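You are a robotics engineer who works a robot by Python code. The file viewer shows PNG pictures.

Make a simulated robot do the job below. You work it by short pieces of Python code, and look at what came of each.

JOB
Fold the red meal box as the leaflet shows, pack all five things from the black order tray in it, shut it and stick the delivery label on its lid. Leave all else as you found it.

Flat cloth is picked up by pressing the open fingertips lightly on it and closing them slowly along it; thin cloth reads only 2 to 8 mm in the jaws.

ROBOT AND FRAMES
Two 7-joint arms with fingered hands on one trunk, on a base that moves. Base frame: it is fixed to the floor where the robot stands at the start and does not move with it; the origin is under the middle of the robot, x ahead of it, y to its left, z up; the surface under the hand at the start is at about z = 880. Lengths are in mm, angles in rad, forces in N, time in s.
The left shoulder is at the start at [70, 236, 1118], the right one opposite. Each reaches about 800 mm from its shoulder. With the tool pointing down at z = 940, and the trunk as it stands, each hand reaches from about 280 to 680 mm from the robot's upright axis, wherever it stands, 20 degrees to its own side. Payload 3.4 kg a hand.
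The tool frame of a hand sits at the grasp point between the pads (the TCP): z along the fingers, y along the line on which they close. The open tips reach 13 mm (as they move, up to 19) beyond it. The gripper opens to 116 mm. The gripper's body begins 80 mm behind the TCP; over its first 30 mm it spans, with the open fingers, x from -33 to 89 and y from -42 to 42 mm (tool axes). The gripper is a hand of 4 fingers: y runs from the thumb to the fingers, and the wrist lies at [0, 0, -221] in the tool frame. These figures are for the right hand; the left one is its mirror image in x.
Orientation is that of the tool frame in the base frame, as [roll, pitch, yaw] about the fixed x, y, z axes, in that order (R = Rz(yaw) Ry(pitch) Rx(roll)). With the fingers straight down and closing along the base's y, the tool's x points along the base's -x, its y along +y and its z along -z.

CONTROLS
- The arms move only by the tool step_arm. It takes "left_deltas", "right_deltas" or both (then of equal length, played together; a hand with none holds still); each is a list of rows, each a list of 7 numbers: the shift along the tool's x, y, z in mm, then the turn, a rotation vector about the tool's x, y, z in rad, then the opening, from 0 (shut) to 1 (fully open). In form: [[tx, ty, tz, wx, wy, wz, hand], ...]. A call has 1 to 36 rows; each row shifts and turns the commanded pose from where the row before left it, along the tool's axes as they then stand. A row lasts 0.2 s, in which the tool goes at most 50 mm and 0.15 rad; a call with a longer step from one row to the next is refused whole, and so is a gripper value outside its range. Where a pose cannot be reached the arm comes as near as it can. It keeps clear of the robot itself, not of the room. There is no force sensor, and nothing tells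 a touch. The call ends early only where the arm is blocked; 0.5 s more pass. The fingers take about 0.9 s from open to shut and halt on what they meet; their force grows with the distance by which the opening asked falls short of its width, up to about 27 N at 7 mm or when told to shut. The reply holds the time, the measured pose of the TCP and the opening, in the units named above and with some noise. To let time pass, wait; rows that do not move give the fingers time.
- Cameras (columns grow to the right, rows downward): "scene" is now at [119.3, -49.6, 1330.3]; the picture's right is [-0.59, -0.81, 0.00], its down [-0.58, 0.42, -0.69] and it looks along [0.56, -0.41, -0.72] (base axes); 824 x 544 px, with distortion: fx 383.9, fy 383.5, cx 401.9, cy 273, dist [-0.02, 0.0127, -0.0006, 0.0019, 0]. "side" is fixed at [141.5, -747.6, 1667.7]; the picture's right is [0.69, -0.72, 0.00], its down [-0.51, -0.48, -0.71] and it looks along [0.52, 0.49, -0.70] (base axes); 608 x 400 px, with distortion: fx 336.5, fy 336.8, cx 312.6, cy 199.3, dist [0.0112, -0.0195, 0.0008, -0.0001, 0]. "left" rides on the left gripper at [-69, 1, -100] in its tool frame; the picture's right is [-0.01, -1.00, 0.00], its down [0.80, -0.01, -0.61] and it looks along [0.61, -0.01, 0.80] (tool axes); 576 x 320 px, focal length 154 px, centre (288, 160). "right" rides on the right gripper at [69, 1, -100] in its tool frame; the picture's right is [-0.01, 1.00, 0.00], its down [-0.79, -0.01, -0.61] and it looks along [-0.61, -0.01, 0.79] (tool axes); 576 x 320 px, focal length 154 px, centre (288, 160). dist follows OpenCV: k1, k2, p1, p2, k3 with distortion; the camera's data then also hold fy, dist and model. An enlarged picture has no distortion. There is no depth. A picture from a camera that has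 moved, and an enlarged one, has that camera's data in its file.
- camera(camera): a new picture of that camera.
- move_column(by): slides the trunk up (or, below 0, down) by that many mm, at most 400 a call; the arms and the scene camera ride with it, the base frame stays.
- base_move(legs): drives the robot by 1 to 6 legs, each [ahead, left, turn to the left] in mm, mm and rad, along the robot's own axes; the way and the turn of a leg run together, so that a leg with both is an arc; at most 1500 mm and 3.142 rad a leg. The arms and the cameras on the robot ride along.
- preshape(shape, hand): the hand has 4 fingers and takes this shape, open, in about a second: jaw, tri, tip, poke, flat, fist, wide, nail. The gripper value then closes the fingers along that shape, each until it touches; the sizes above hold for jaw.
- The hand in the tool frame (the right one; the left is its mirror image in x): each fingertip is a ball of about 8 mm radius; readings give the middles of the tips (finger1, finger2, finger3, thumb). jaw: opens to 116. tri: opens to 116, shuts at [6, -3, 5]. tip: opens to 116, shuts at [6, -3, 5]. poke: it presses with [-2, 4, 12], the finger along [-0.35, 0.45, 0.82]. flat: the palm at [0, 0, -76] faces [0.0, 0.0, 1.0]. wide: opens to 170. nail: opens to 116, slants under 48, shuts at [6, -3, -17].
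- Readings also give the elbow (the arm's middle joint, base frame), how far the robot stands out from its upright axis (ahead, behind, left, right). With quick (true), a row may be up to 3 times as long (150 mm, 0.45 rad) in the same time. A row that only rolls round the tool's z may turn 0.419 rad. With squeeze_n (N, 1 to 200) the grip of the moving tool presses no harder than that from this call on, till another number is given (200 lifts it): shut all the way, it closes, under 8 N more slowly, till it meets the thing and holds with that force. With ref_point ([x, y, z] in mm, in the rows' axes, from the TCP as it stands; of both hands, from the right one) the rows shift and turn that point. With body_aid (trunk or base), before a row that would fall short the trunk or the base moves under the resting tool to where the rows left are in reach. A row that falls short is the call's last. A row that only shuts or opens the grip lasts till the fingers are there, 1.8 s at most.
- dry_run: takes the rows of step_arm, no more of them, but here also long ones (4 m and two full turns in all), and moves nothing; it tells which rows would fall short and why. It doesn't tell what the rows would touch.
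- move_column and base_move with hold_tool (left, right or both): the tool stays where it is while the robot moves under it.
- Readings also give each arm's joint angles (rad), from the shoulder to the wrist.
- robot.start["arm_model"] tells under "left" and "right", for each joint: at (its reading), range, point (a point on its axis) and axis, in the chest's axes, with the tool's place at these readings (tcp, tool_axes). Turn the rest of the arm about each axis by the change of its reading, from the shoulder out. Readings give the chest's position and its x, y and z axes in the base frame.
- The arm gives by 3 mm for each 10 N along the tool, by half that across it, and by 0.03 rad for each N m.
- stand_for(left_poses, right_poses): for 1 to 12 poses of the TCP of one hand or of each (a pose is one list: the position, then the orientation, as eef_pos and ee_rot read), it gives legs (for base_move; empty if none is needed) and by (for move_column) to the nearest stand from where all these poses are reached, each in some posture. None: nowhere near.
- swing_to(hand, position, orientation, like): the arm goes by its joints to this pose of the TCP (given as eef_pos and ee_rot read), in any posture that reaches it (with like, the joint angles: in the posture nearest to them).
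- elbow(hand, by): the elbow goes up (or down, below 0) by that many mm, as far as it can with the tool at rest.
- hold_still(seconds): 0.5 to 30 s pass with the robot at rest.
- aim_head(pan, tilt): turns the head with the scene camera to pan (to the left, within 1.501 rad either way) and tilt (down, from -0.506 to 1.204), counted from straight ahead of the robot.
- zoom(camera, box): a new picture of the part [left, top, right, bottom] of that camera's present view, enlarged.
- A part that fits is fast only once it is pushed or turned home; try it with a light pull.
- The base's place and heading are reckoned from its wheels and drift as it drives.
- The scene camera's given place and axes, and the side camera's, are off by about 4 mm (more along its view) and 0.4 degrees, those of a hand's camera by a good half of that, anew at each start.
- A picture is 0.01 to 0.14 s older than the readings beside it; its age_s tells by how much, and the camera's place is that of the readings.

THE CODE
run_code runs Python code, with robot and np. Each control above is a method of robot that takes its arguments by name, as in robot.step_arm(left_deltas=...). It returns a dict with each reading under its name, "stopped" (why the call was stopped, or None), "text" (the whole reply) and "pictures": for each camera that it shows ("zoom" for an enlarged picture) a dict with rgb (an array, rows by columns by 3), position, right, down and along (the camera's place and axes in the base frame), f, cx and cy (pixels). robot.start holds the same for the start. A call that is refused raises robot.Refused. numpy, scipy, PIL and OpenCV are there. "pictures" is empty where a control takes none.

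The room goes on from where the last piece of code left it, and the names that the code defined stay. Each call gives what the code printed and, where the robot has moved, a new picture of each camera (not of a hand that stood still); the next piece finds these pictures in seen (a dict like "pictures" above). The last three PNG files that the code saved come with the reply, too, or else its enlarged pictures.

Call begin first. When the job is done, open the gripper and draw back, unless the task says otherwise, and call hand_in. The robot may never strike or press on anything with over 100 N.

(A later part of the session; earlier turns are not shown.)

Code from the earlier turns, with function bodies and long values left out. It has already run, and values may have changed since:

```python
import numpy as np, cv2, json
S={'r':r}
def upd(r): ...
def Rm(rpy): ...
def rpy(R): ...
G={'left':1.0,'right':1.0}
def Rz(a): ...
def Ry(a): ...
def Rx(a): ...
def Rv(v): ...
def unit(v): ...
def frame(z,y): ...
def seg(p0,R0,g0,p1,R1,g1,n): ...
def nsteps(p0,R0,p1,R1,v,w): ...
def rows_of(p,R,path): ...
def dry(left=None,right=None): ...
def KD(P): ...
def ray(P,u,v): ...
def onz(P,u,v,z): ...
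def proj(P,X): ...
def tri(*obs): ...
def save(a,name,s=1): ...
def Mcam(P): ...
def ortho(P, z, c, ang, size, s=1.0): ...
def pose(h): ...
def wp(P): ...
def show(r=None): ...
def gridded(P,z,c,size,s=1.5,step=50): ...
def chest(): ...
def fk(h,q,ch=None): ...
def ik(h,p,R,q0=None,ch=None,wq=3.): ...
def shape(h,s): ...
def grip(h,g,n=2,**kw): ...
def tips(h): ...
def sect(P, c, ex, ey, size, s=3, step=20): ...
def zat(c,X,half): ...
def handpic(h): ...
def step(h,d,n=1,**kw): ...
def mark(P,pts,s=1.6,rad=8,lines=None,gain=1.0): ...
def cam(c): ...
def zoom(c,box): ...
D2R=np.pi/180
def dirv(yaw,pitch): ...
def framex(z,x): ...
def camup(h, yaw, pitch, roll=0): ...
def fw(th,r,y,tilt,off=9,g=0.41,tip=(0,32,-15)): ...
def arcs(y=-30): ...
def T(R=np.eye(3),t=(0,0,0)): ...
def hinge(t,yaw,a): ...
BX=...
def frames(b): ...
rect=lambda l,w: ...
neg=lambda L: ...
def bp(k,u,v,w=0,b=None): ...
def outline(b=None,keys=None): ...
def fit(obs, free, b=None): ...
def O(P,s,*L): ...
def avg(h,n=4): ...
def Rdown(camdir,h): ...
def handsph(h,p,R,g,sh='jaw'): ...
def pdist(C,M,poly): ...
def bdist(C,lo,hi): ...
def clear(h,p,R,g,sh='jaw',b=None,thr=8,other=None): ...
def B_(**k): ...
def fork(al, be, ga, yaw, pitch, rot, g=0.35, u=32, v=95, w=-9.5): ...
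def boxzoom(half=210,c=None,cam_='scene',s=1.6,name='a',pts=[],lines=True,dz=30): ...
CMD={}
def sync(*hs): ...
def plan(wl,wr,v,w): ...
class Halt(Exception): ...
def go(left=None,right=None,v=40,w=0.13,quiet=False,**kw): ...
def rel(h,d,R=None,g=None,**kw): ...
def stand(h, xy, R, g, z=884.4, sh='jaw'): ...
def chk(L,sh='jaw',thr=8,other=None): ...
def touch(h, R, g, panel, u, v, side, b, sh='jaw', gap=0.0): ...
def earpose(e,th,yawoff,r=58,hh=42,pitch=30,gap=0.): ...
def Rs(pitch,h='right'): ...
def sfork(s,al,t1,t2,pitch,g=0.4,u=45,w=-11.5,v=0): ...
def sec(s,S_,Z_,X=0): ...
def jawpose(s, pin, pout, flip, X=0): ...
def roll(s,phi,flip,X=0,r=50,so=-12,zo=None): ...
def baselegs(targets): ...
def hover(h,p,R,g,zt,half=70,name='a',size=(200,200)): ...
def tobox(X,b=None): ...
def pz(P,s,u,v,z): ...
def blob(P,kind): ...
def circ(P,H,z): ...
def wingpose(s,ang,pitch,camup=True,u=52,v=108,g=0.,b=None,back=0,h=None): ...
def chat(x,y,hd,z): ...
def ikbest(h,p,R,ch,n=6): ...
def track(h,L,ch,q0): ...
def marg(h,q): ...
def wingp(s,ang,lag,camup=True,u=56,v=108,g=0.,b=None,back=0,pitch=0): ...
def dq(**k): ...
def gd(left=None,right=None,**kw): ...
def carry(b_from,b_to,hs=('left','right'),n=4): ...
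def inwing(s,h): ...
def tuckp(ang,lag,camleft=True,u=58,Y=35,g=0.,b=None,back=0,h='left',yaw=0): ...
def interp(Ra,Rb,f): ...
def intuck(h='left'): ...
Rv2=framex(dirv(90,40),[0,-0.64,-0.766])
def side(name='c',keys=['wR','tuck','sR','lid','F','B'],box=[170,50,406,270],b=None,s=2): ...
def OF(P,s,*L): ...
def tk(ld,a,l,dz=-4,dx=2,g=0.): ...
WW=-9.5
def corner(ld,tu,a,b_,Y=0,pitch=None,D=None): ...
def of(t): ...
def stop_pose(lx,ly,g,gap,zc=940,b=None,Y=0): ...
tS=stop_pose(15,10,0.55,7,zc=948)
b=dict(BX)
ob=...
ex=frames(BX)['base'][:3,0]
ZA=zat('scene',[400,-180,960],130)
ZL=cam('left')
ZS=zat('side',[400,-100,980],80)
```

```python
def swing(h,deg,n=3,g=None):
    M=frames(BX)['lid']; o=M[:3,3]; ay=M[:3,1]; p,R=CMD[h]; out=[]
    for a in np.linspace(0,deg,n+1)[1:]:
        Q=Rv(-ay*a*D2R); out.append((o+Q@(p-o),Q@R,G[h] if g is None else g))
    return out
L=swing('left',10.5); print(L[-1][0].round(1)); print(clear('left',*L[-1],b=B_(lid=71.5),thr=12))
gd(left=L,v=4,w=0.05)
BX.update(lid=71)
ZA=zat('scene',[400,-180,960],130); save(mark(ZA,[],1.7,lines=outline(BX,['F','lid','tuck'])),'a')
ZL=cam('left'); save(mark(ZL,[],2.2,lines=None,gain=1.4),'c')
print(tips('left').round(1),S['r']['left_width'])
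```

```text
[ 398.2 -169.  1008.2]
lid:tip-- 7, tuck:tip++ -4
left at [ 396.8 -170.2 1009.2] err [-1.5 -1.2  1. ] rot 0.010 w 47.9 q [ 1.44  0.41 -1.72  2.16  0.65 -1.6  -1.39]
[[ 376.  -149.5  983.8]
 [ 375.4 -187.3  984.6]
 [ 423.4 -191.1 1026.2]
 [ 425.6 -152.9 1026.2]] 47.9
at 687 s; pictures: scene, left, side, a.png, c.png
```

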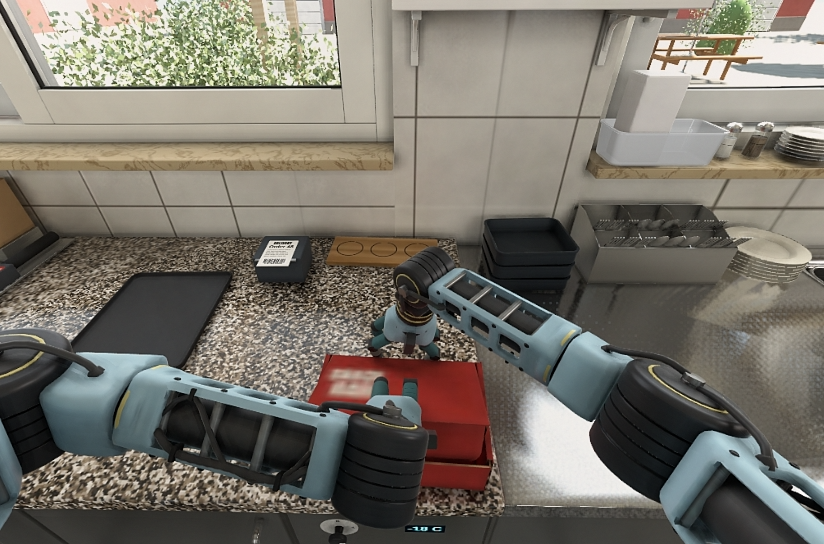

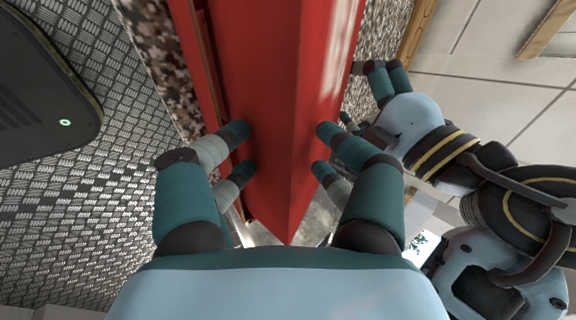

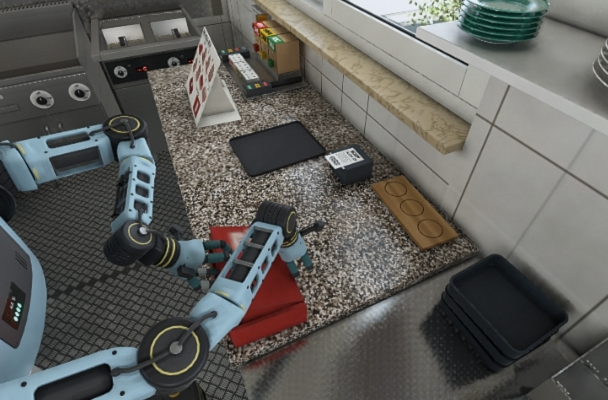

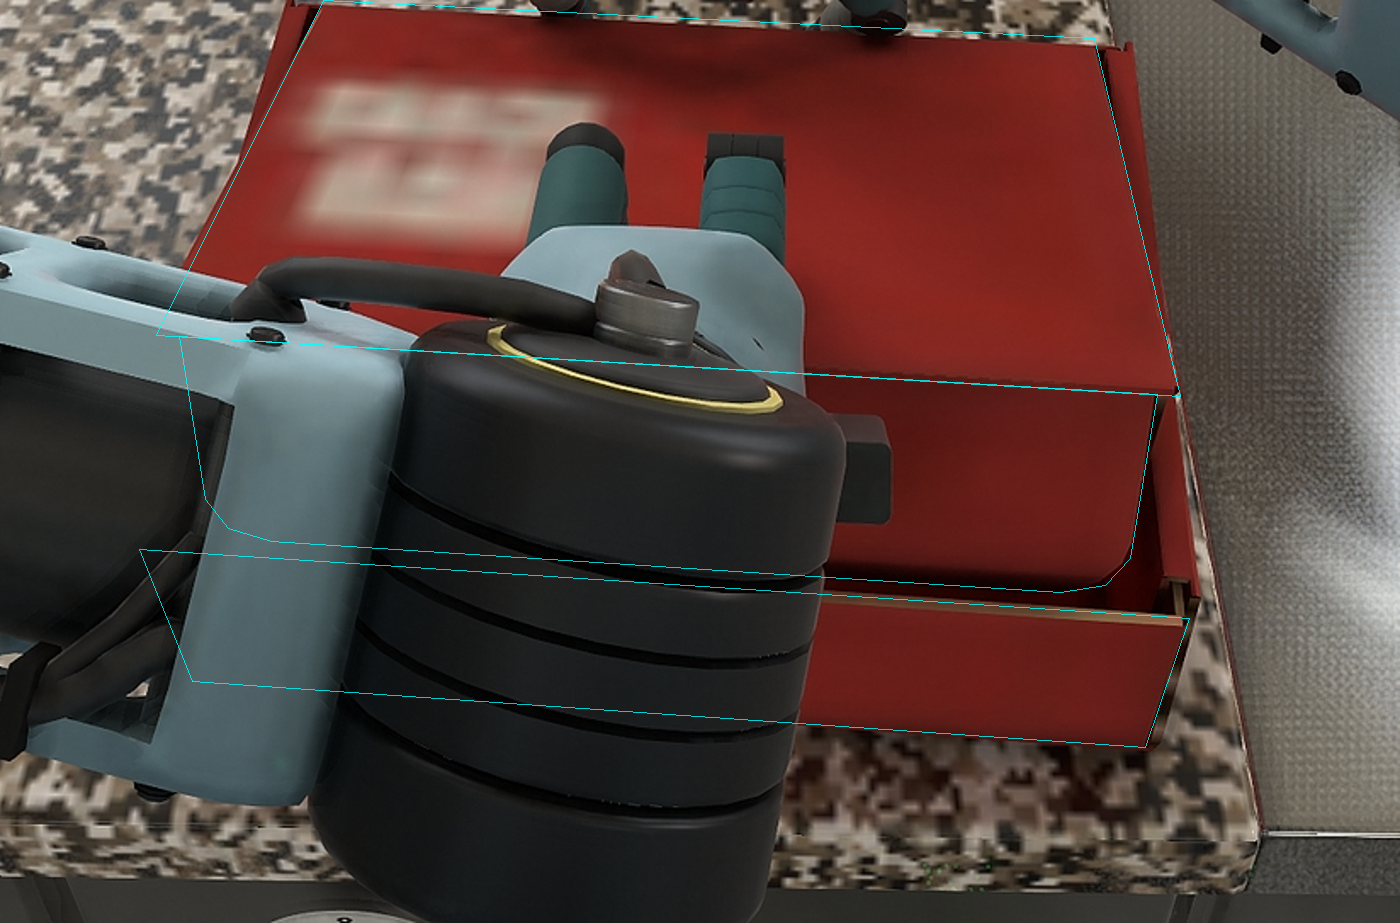

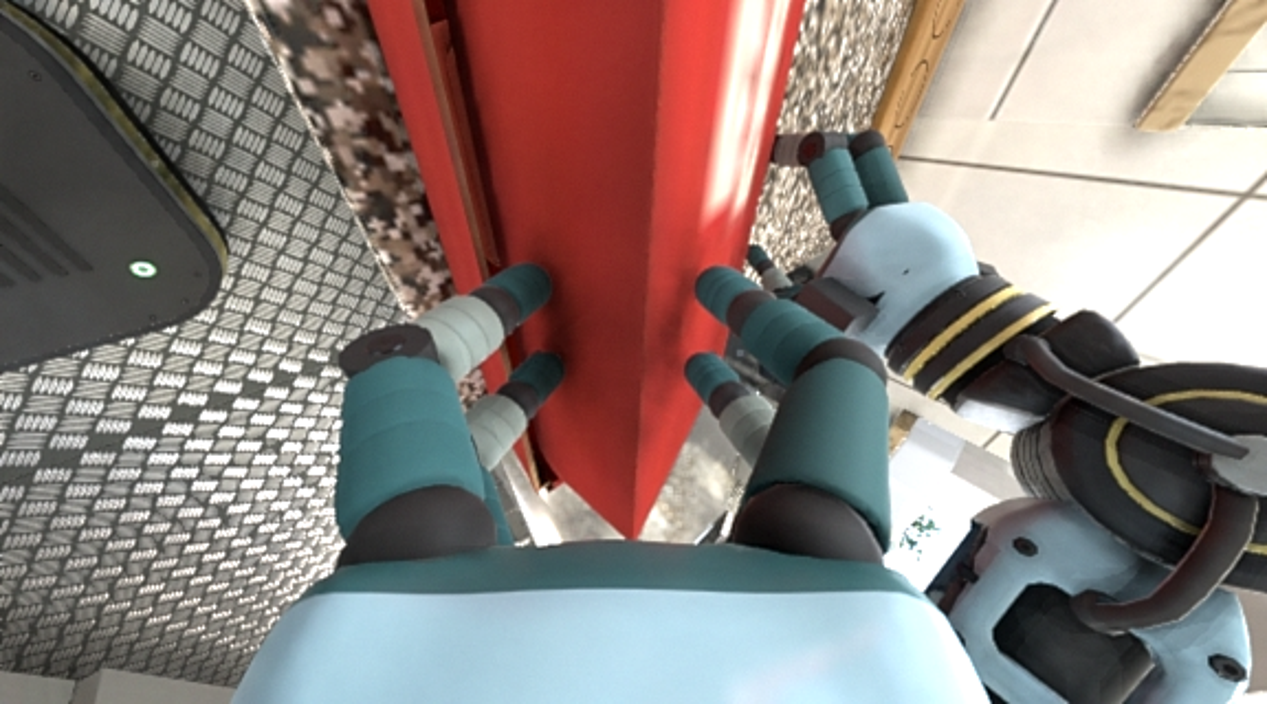

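```python
p,R=CMD['left']; tc=[p+R@np.array([0,s*(8+58*G['left']),5]) for s in (1,-1)]
for t in tc: print((np.linalg.inv(frames(BX)['tuck'])@np.r_[t,1])[:3].round(1),(np.linalg.inv(frames(BX)['lid'])@np.r_[t,1])[:3].round(1))
OFF=ex*3+np.array([0,2.,-1.])
L=[]
for ld,tu,a,b_ in ((73,102,32,38),(76,99,32,30),(79,96,32,21)):
    t,b=corner(ld,tu,a,b_); t=of(t); L.append(t); print(t[0].round(1),'pitch %.0f g %.2f'%(np.degrees(np.arcsin(-t[1][2,2])),t[2]),tobox(bp('tuck',75,0,0,b))[[0,2]].round(),clear('left',*t,b=b,thr=8))
print(CMD['left'][0].round(1))
gd(left=L,v=3,w=0.04)
BX.update(lid=79,tuck=96)
ZA=zat('scene',[400,-180,960],130); save(mark(ZA,[],1.7,lines=outline(BX,['F','lid','tuck'])),'a')
ZL=cam('left'); save(mark(ZL,[],2.2,lines=None,gain=1.4),'c')
print(tips('left').round(1),S['r']['left_width'])
```

```text
[40.   0.2 -5.7] [169.5   0.2  40.3]
[-7.5  1.6 36.9] [138.7   1.6 -15.6]
[ 395.9 -167.6 1000.9] pitch 52 g 0.37 [-83.  60.] lid:tip+- 0, tuck:tip-+ -3
[ 394.1 -167.5  997.3] pitch 57 g 0.33 [-86.  51.] F:tip++ 8, lid:tip+- 0, tuck:tip-+ -3
[ 392.9 -167.4  994.1] pitch 63 g 0.30 [-88.  42.] F:tip++ 7, lid:tip+- -0, tuck:tip-+ -3
[ 398.2 -169.  1008.2]
left at [ 392.2 -168.8  995. ] err [-0.7 -1.4  0.9] rot 0.005 w 37.8 q [ 1.43  0.43 -1.63  2.06  0.93 -1.54 -1.56]
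[[ 373.6 -148.4  979.8]
 [ 370.  -186.3  980.5]
 [ 414.6 -190.  1002.5]
 [ 417.7 -151.2 1003. ]] 37.8
at 690 s; pictures: scene, left, side, a.png, c.png
```

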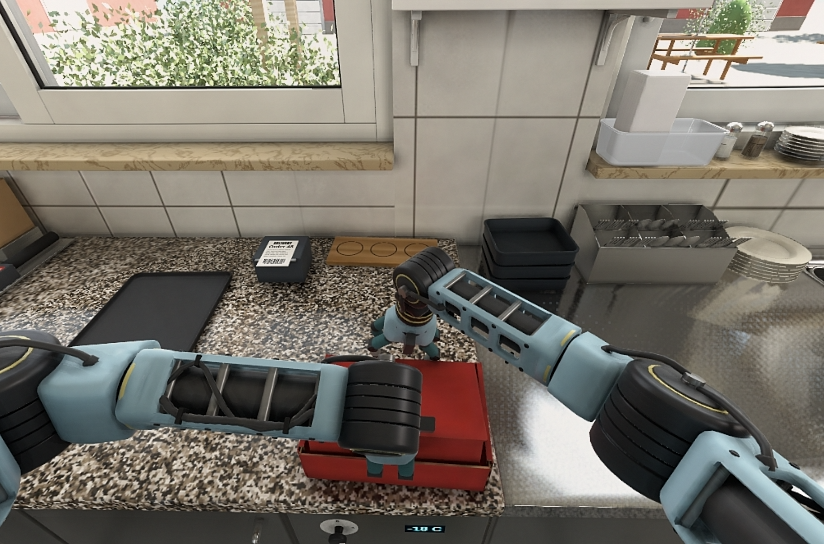

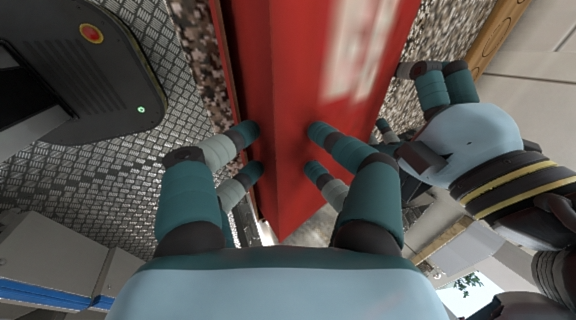

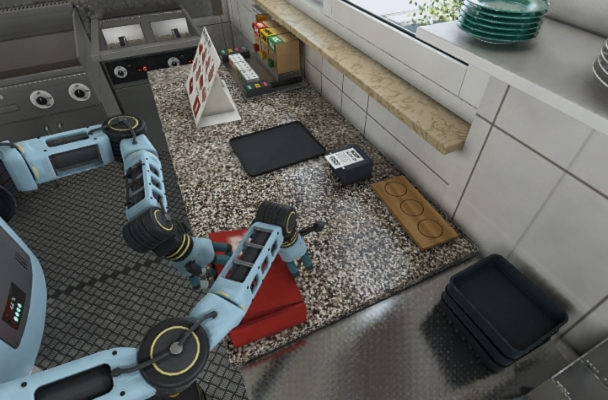

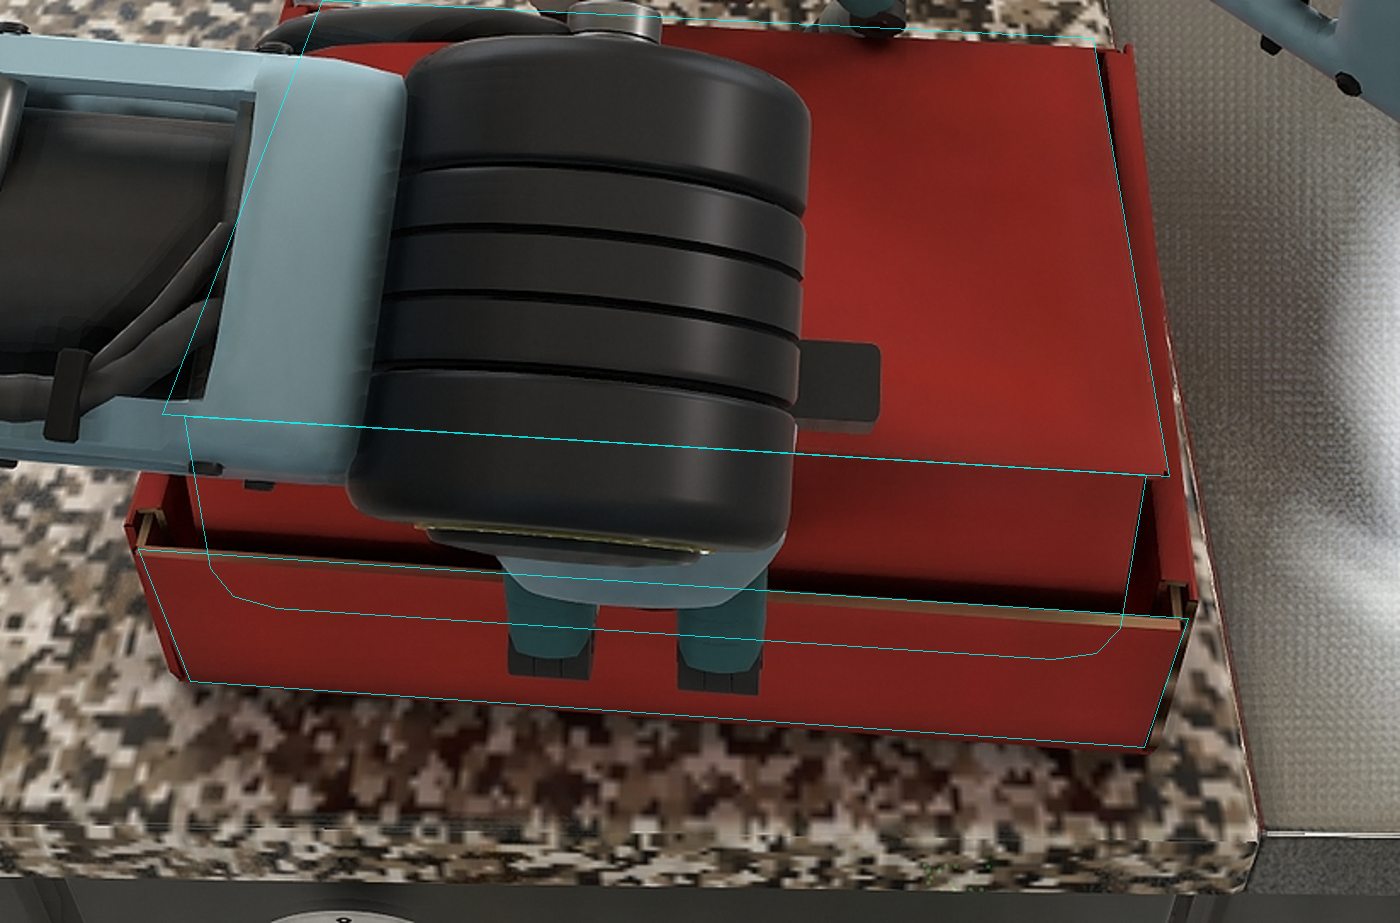

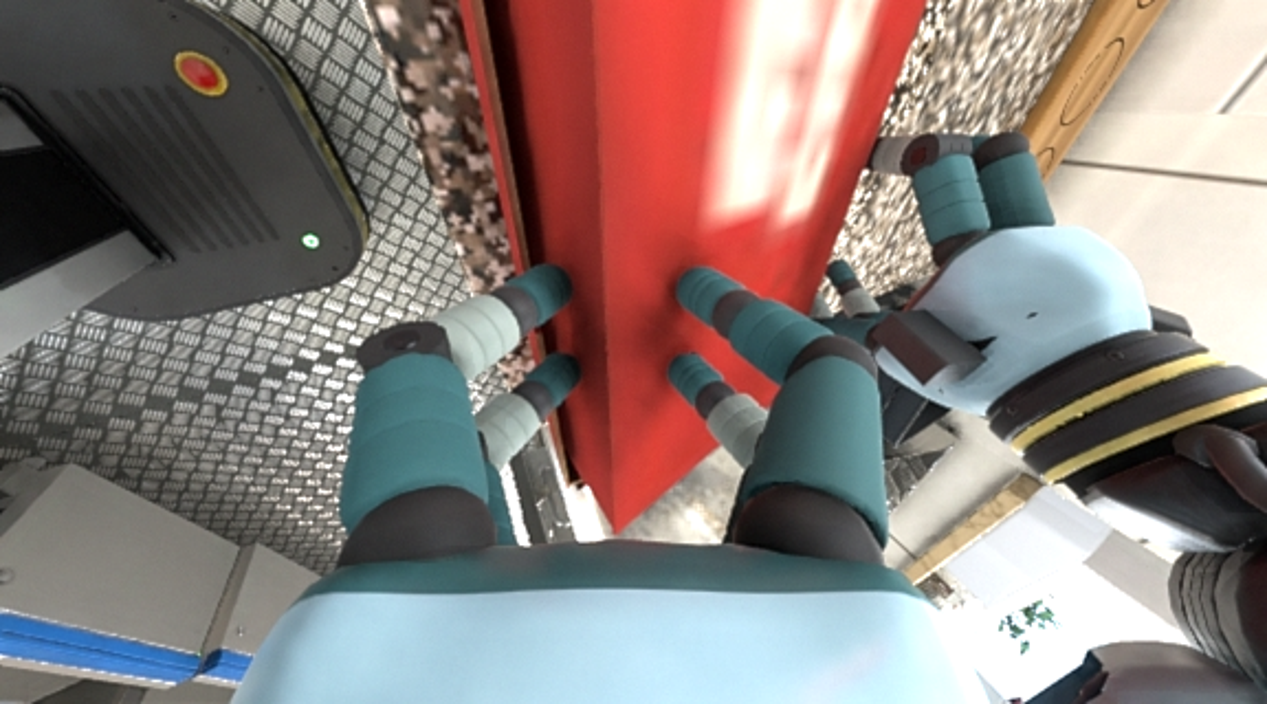

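```python
def two(P,Q):
    M=frames(BX)['base']; ey=M[:3,1]; d=np.linalg.norm(Q-P); e=(Q-P)/d; z=np.cross(ey,e)
    if z[2]>0: z=-z
    return ((P+Q)/2-5*z,framex(z,-ey),float(np.clip((d/2-8)/58,0,1)))
L=[]
for ld,PX,PZ in ((82,-94.5,96),(86,-97,96),(90,-98,96)):
    b=B_(lid=ld,tuck=92); t=two(bp('base',PX,0,PZ),bp('lid',141,0,WW,b)); t=(t[0]+ex*1+[0,2,-1],t[1],t[2]); L.append(t)
    print(t[0].round(1),t[1][:,2].round(2),round(t[2],2),clear('left',*t,b=b,thr=8,other=(*CMD['right'],0.55)))
gd(left=L,v=3,w=0.05)
BX.update(lid=90,tuck=90)
ZA=zat('scene',[420,-180,960],140); save(mark(ZA,[],1.7,lines=outline(BX,['F','lid'])),'a')
ZL=cam('left'); save(mark(ZL,[],2.2,lines=None,gain=1.2),'c')
print(tips('left').round(1),S['r']['left_width'])
```

```text
[ 389.  -167.1  990.2] [ 0.33 -0.03 -0.94] 0.28 F:tip-+ 5, lid:tip-- -1, tuck:tip++ 1
[ 387.8 -167.   985.6] [ 0.14 -0.01 -0.99] 0.27 F:tip++ 5, lid:tip+- -1, tuck:tip-+ 4
[ 387.8 -167.   980.8] [-0.07  0.01 -1.  ] 0.26 F:tip++ 5, lid:tip+- -1, OTHER joint-joint 19
left at [ 387.1 -168.   981.3] err [-0.6 -1.1  0.5] rot 0.006 w 31.4 q [ 1.37  0.32 -1.49  1.62  1.44 -1.62 -1.92]
[[ 365.4 -147.   977.8]
 [ 362.4 -185.1  978.6]
 [ 408.  -188.5  975.2]
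 [ 411.9 -150.4  976. ]] 31.4
at 693 s; pictures: scene, left, side, a.png, c.png
```

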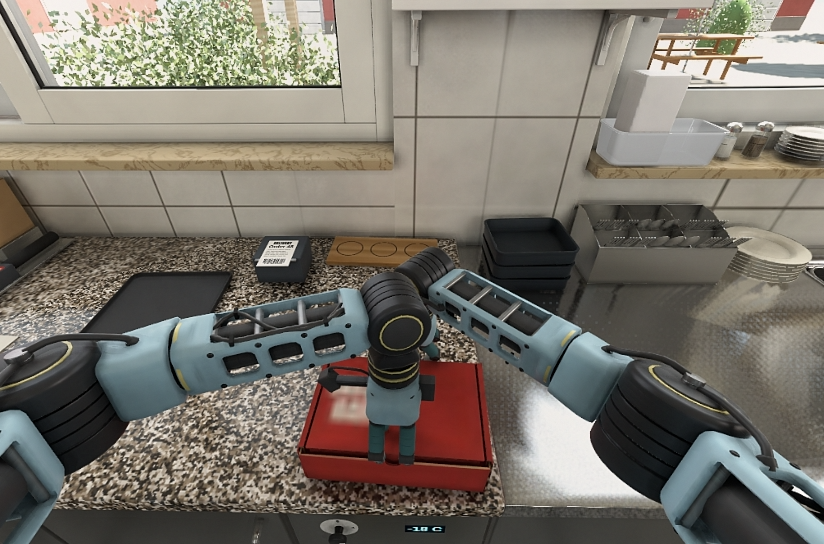

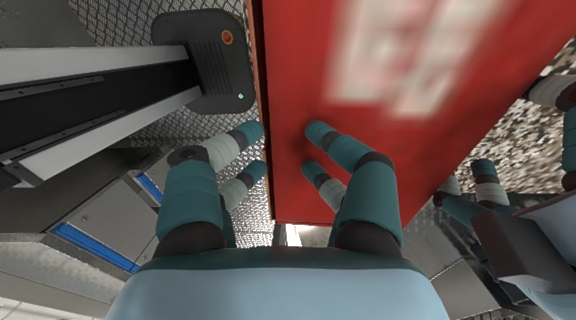

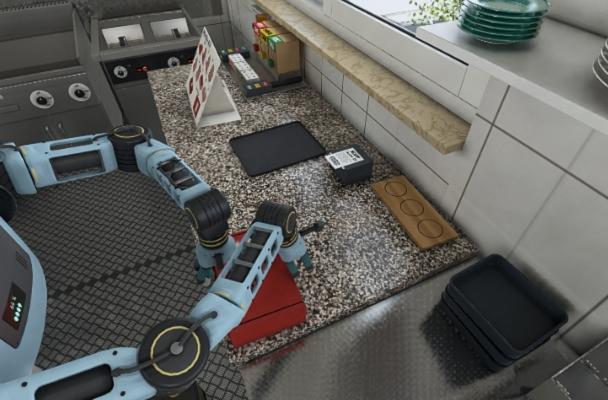

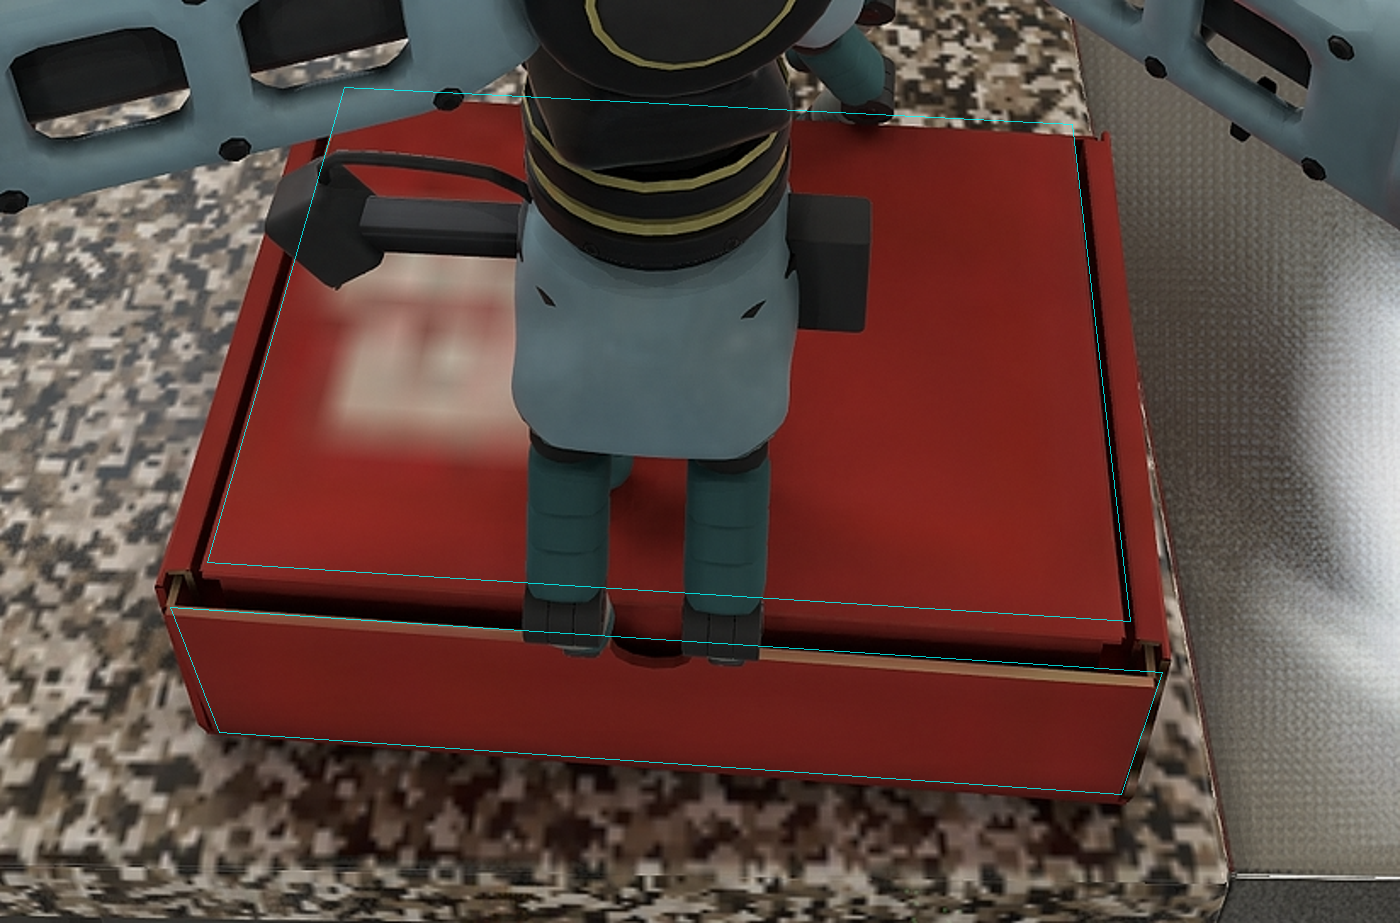

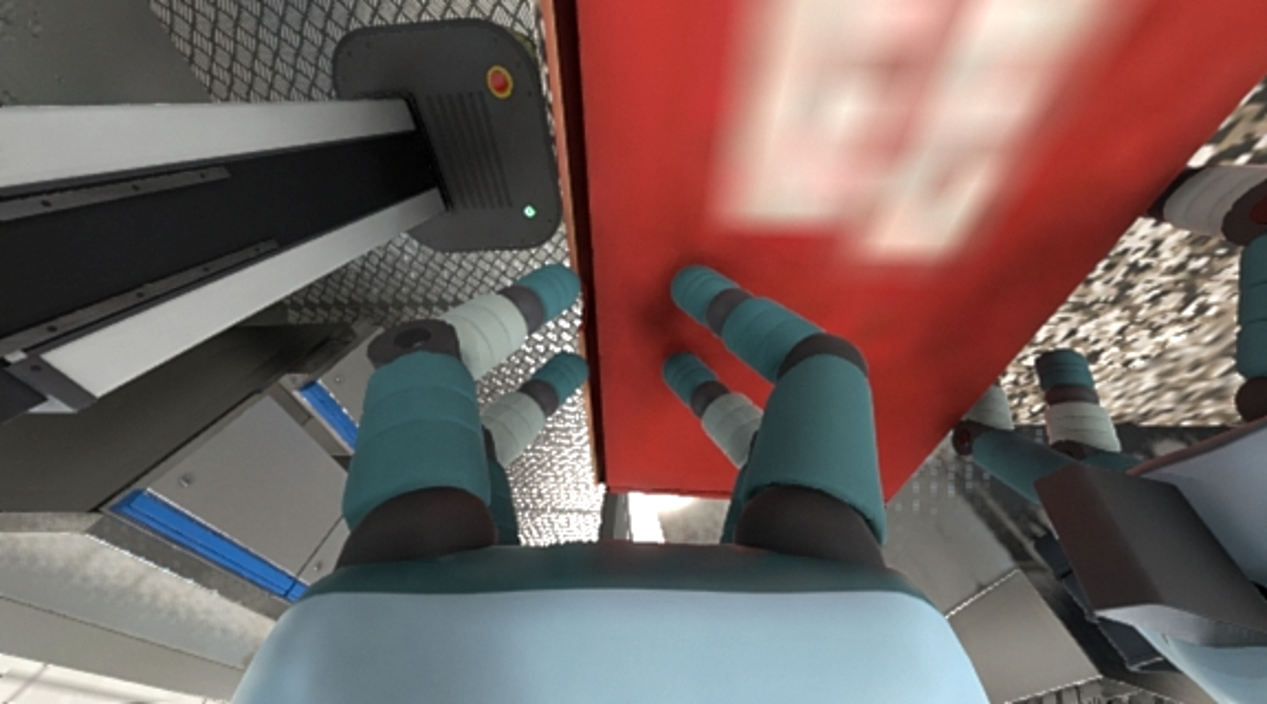

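```python
p0,R0_=CMD['right']
w1=(p0+[12,0,0],R0_,0.55); w2=(p0+[14,-40,75],R0_,0.55); w3=(np.array([540,-380,1070.]),interp(R0_,Rv2,0.3),0.7); w4=(np.array([450,-450,992.]),Rv2,1.0)
W_=[(p0,R0_,0.55),w1,w2,w3,w4]
for i in range(4):
    for f in (0.33,0.66,1):
        c_=clear('right',W_[i][0]*(1-f)+W_[i+1][0]*f,interp(W_[i][1],W_[i+1][1],f),0.7,thr=8,other=(*CMD['left'],G['left']))
        if c_: print(i,f,c_)
gd(right=w1,v=6)
gd(right=[w2,w3,w4],v=22,w=0.12)
ZR=side('c',keys=None,box=[215,75,365,175],s=2.4)
ZA=zat('scene',[440,-180,960],150); save(ZA,'a',1.7)
```

```text
0 0.33 B:fin-+ -2, lid:fin-+ -2, OTHER joint-joint 23
0 0.66 B:fin-+ 2, lid:fin-+ 2, OTHER joint-joint 26
0 1 B:fin-+ 5, lid:fin-+ 5, OTHER joint-joint 30
right at [ 590.3 -177.9  947.4] err [-1.9  1.8 -0.6] rot 0.007 w 64.3 q [ 1.27 -0.   -1.26  0.76 -2.06  1.25 -0.78]
right at [ 448.2 -451.6  992.5] err [-1.8 -1.6  0.5] rot 0.006 w 115.9 q [ 0.7   0.97 -0.63  1.34 -1.18  1.51  0.12]
at 700 s; pictures: scene, right, side, c.png, a.png
```

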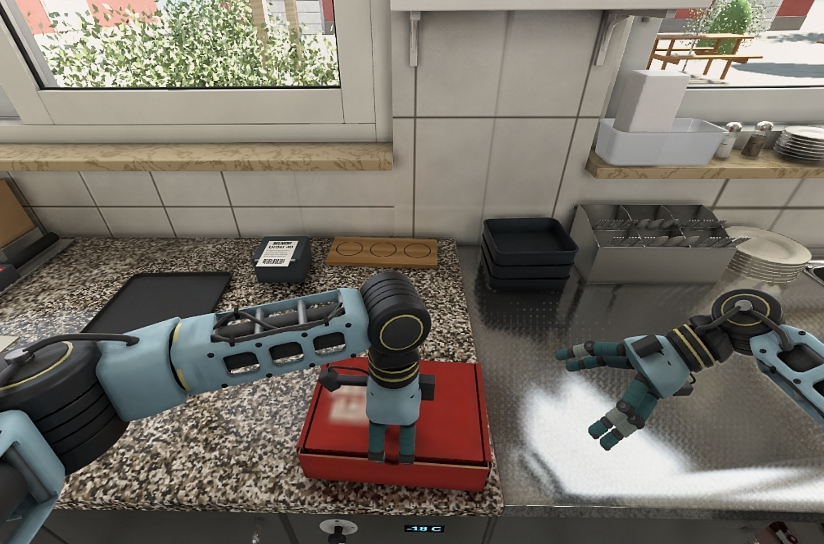

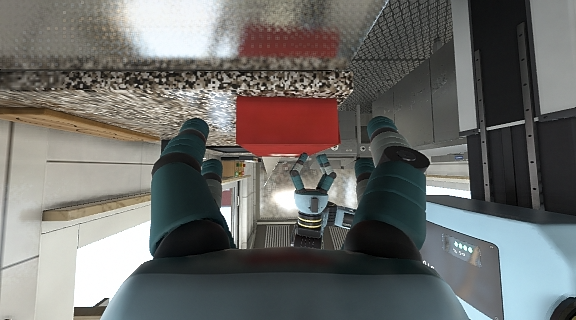

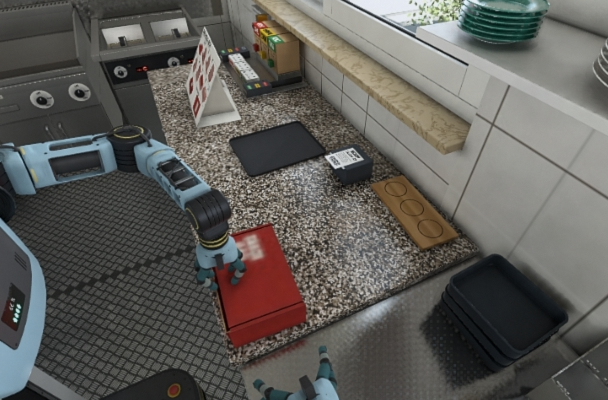

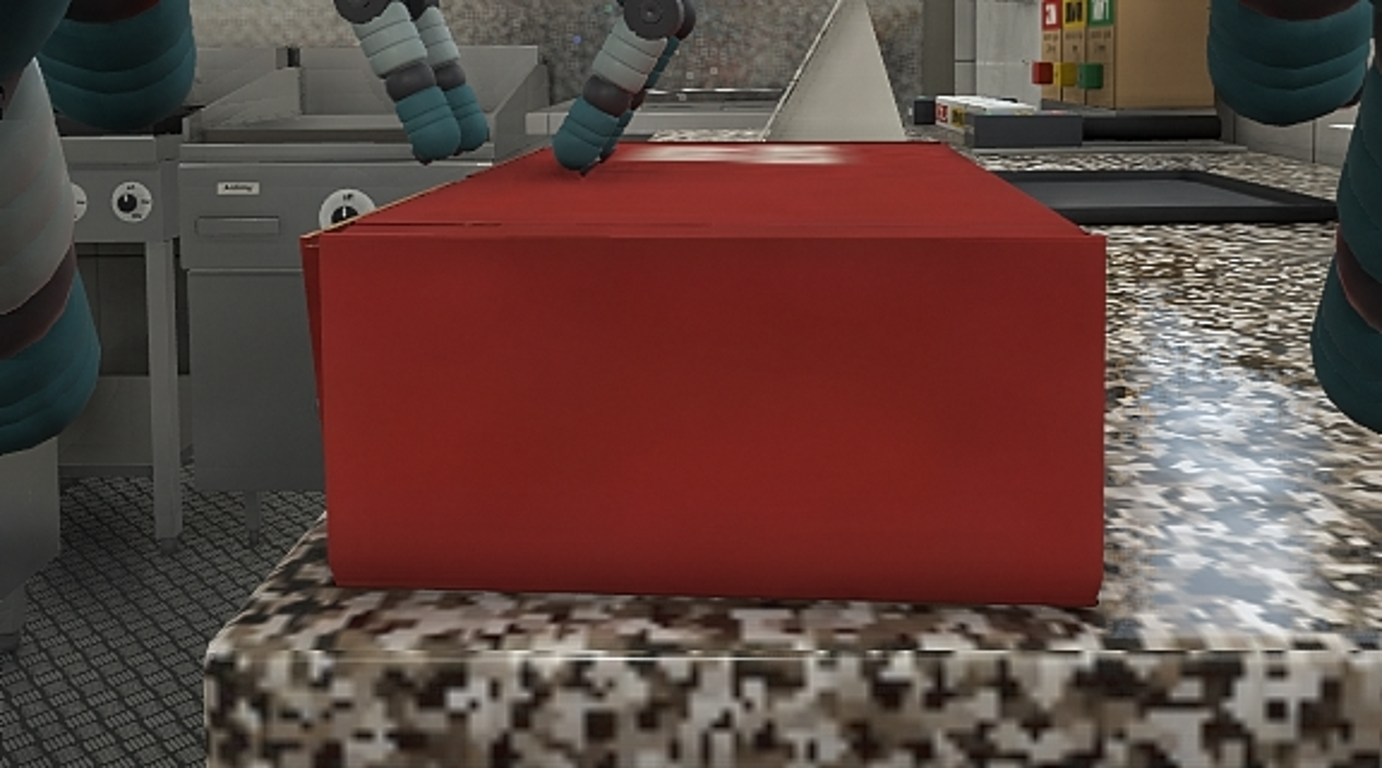

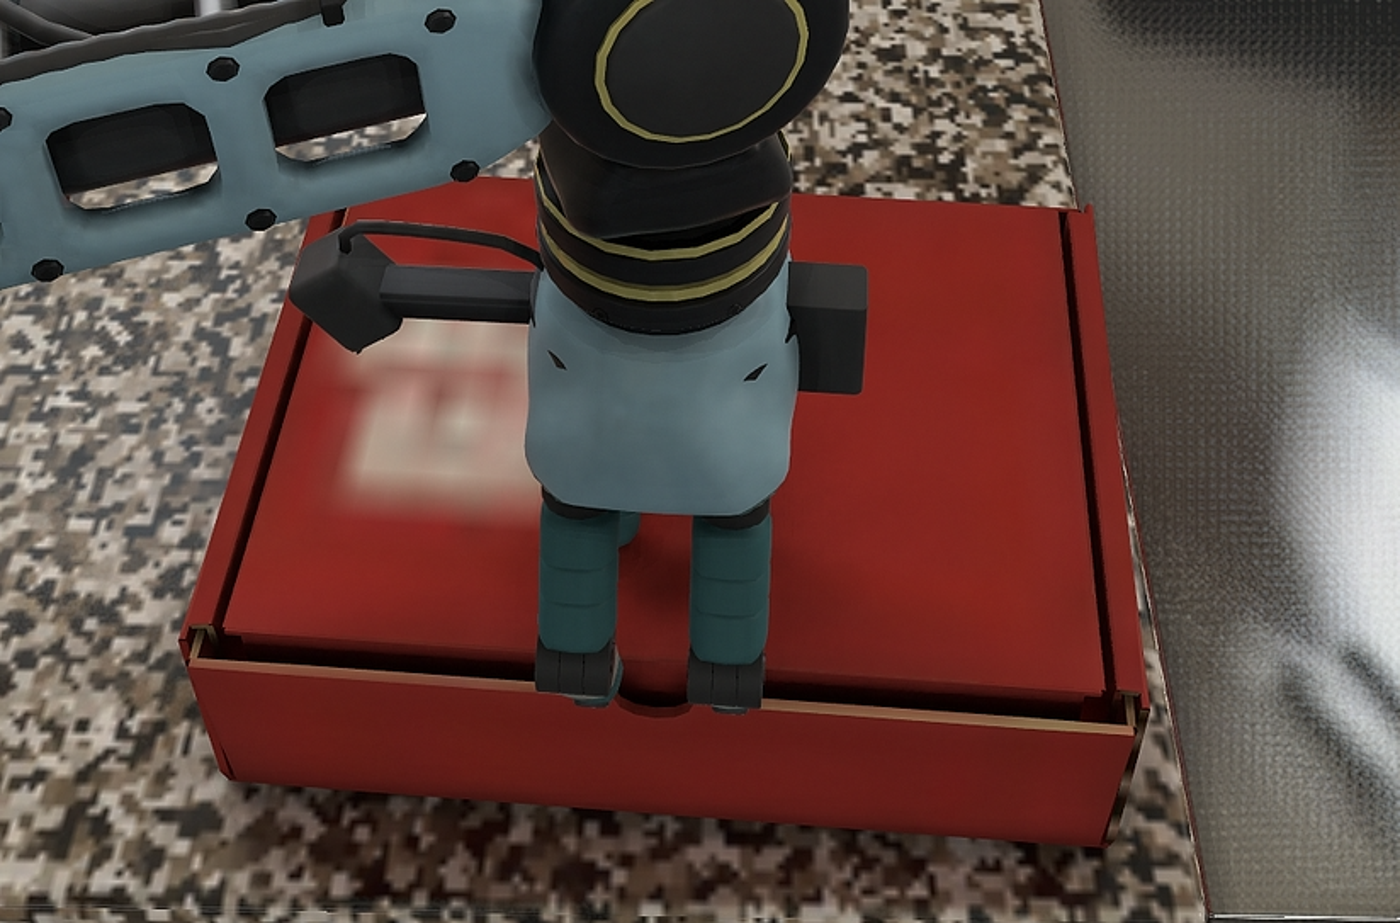

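```python
rel('left',[0,0,-2.5],v=2)
upd(robot.hold_still(seconds=1.0))
Z1=side('b',keys=None,box=[215,75,365,175],s=2.4)
rel('left',[0,0,14],v=3)
rel('left',[0,30,50],v=20)
upd(robot.hold_still(seconds=2.0))
ZR=side('c',keys=None,box=[215,75,365,175],s=2.4)
ZA=zat('scene',[440,-180,960],150); save(ZA,'a',1.7)
```

```text
left at [ 386.9 -169.9  978.5] err [-0.8 -2.9  0.2] rot 0.007 w 31.6 q [ 1.37  0.32 -1.49  1.62  1.44 -1.62 -1.93]
left at [ 387.4 -169.1  991.9] err [-0.3 -2.1 -0.4] rot 0.007 w 31.6 q [ 1.39  0.32 -1.47  1.63  1.46 -1.64 -1.92]
left at [ 385.2 -140.3 1043.1] err [-2.6 -3.3  0.8] rot 0.007 w 31.7 q [ 1.47  0.42 -1.41  1.71  1.55 -1.72 -1.93]
at 707 s; pictures: scene, left, side, b.png, c.png, a.png
```

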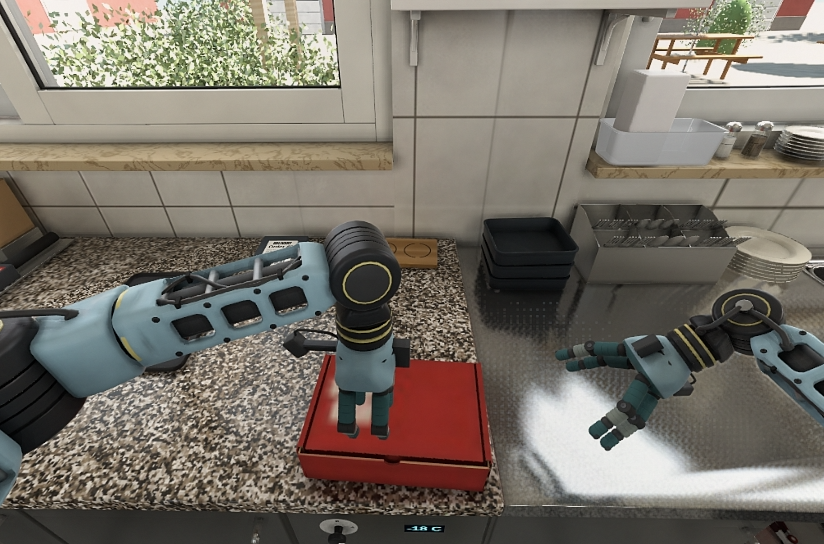

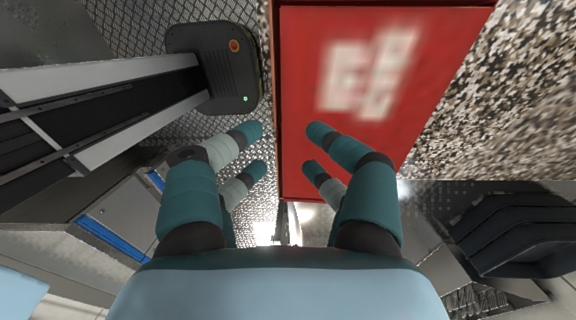

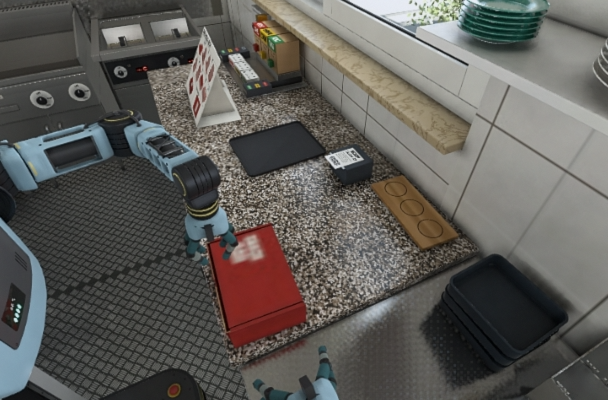

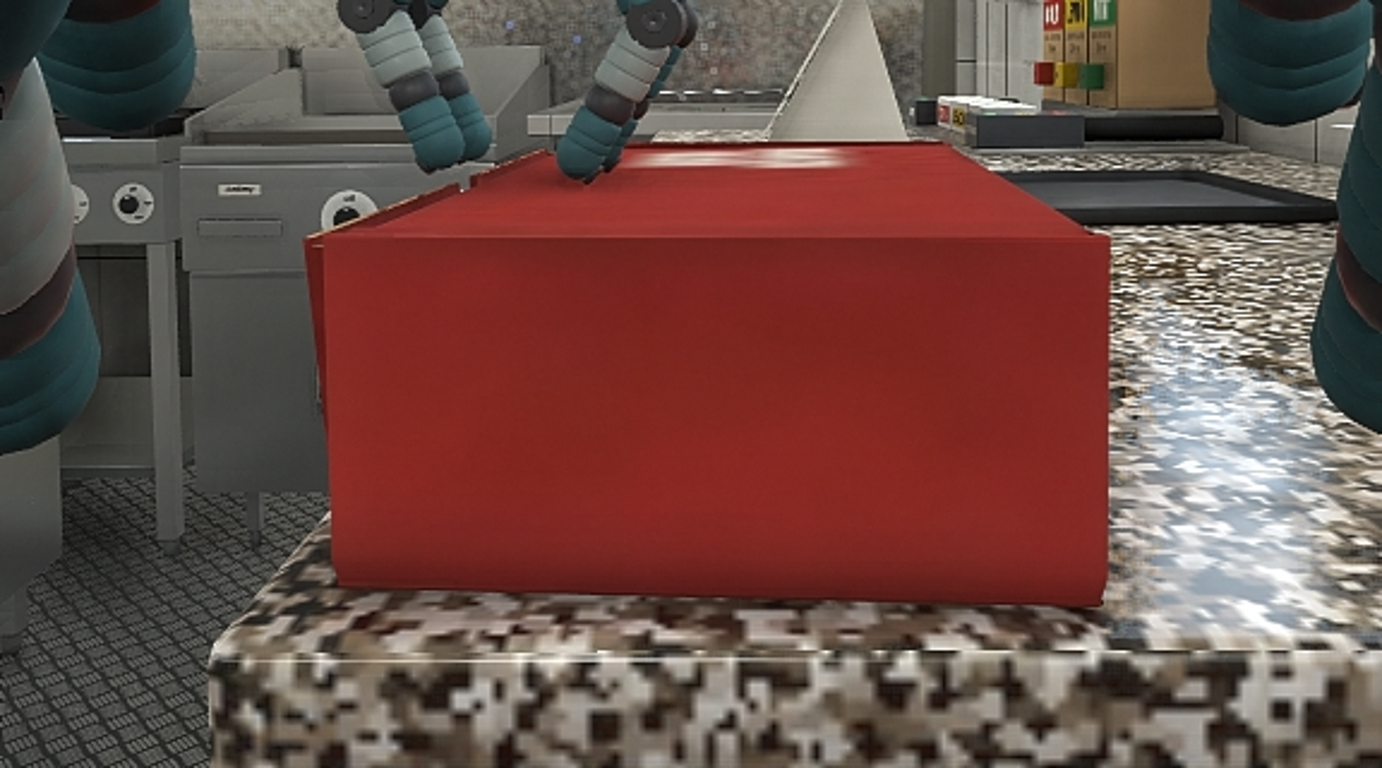

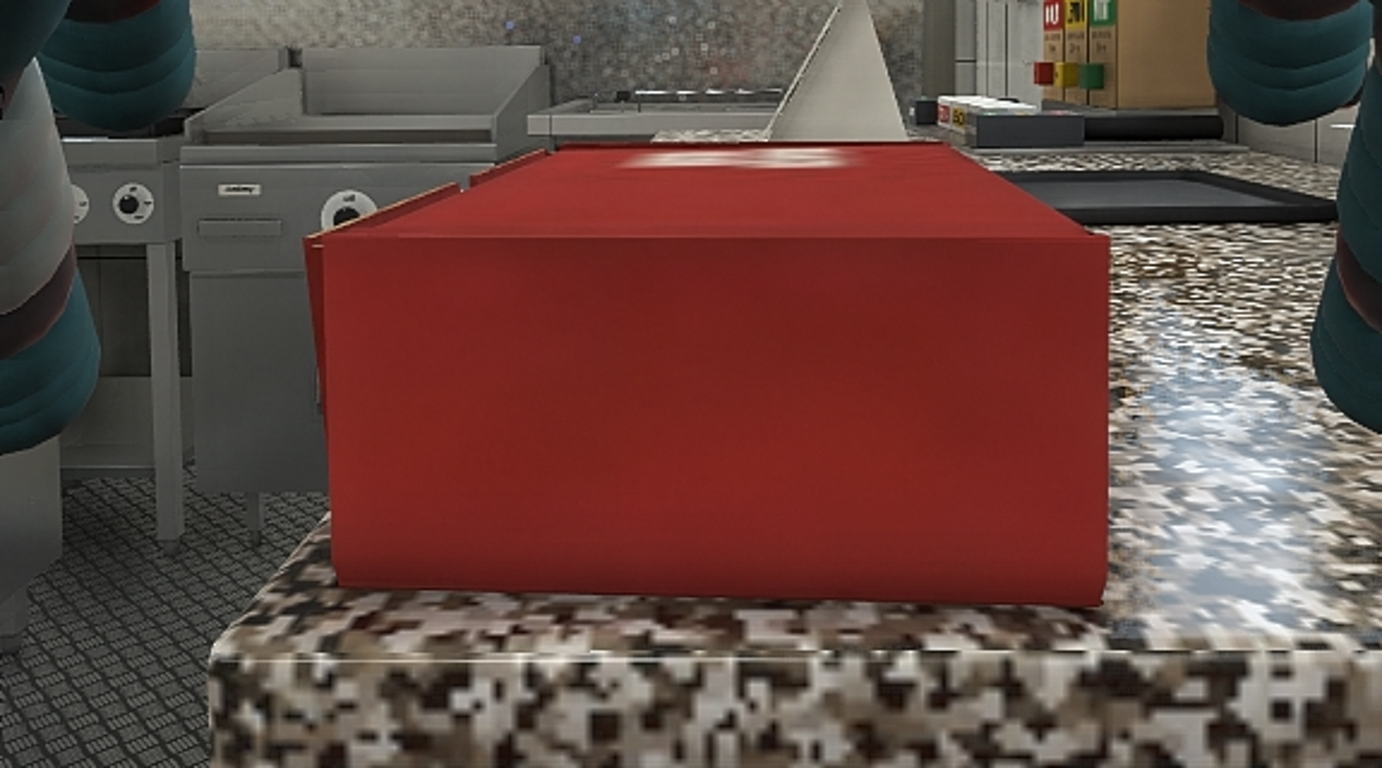

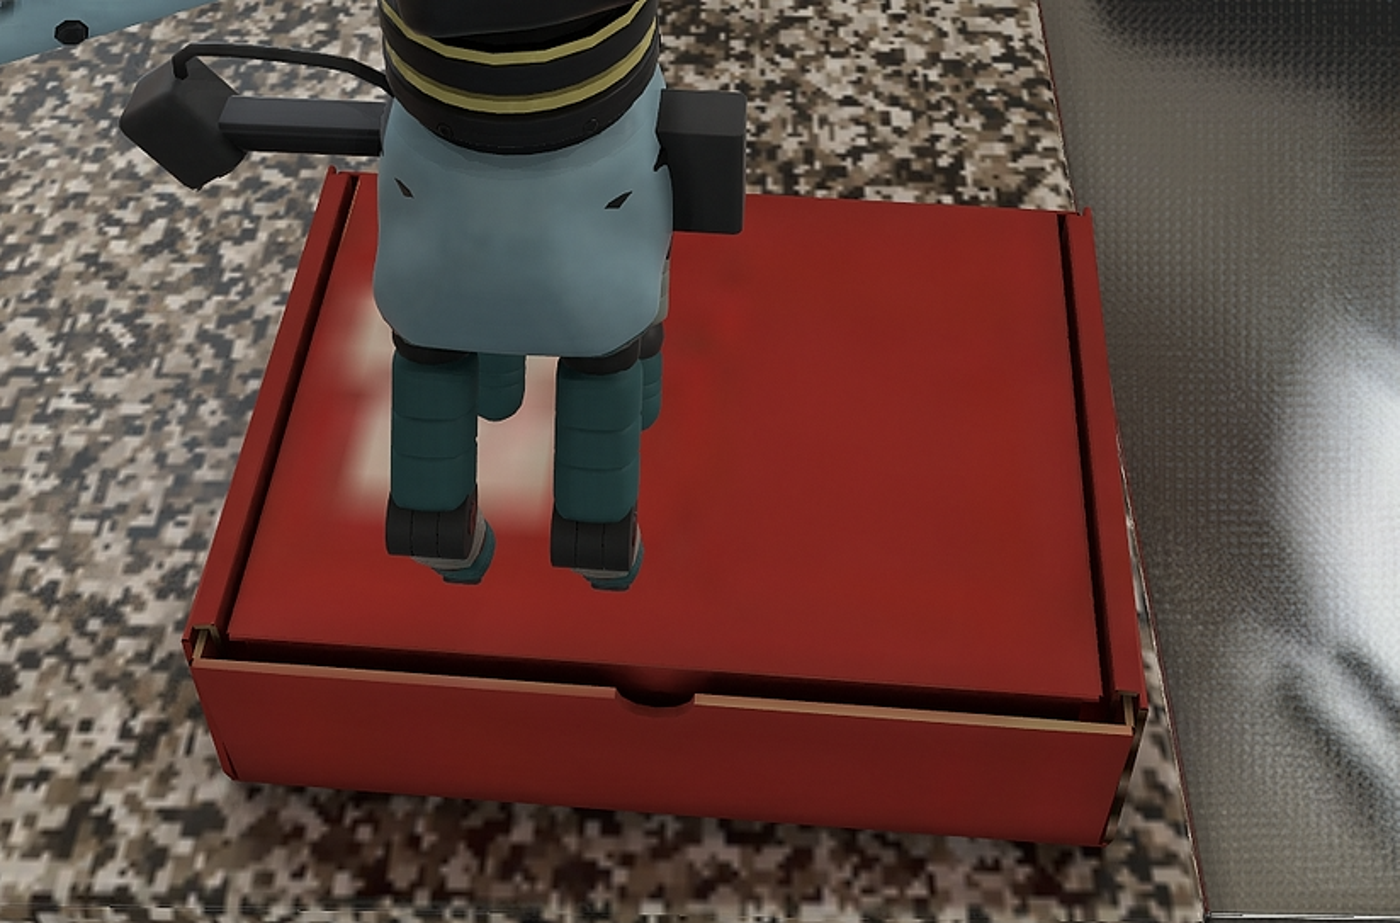

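```python
show()
import inspect
```

```text
left [ 385.2 -140.3 1043.1] z [-0.06  0.   -1.  ] y [-0.99  0.08  0.06] w 31.7 jaw q [1.471, 0.422, -1.412, 1.71, 1.552, -1.721, -1.929] el [ 286.  142. 1227.]
right [ 448.1 -451.3  991.1] z [-0.01  0.76 -0.65] y [-1. -0.  0.] w 115.9 jaw q [0.703, 0.969, -0.632, 1.342, -1.183, 1.51, 0.117] el [ 143. -635. 1137.]
t 706.8 base [ -49.5 -173.8] -0.014 chest [ -45.2 -177.9 1249.9] stopped None
at 707 s; pictures: none, as the robot has not moved
```

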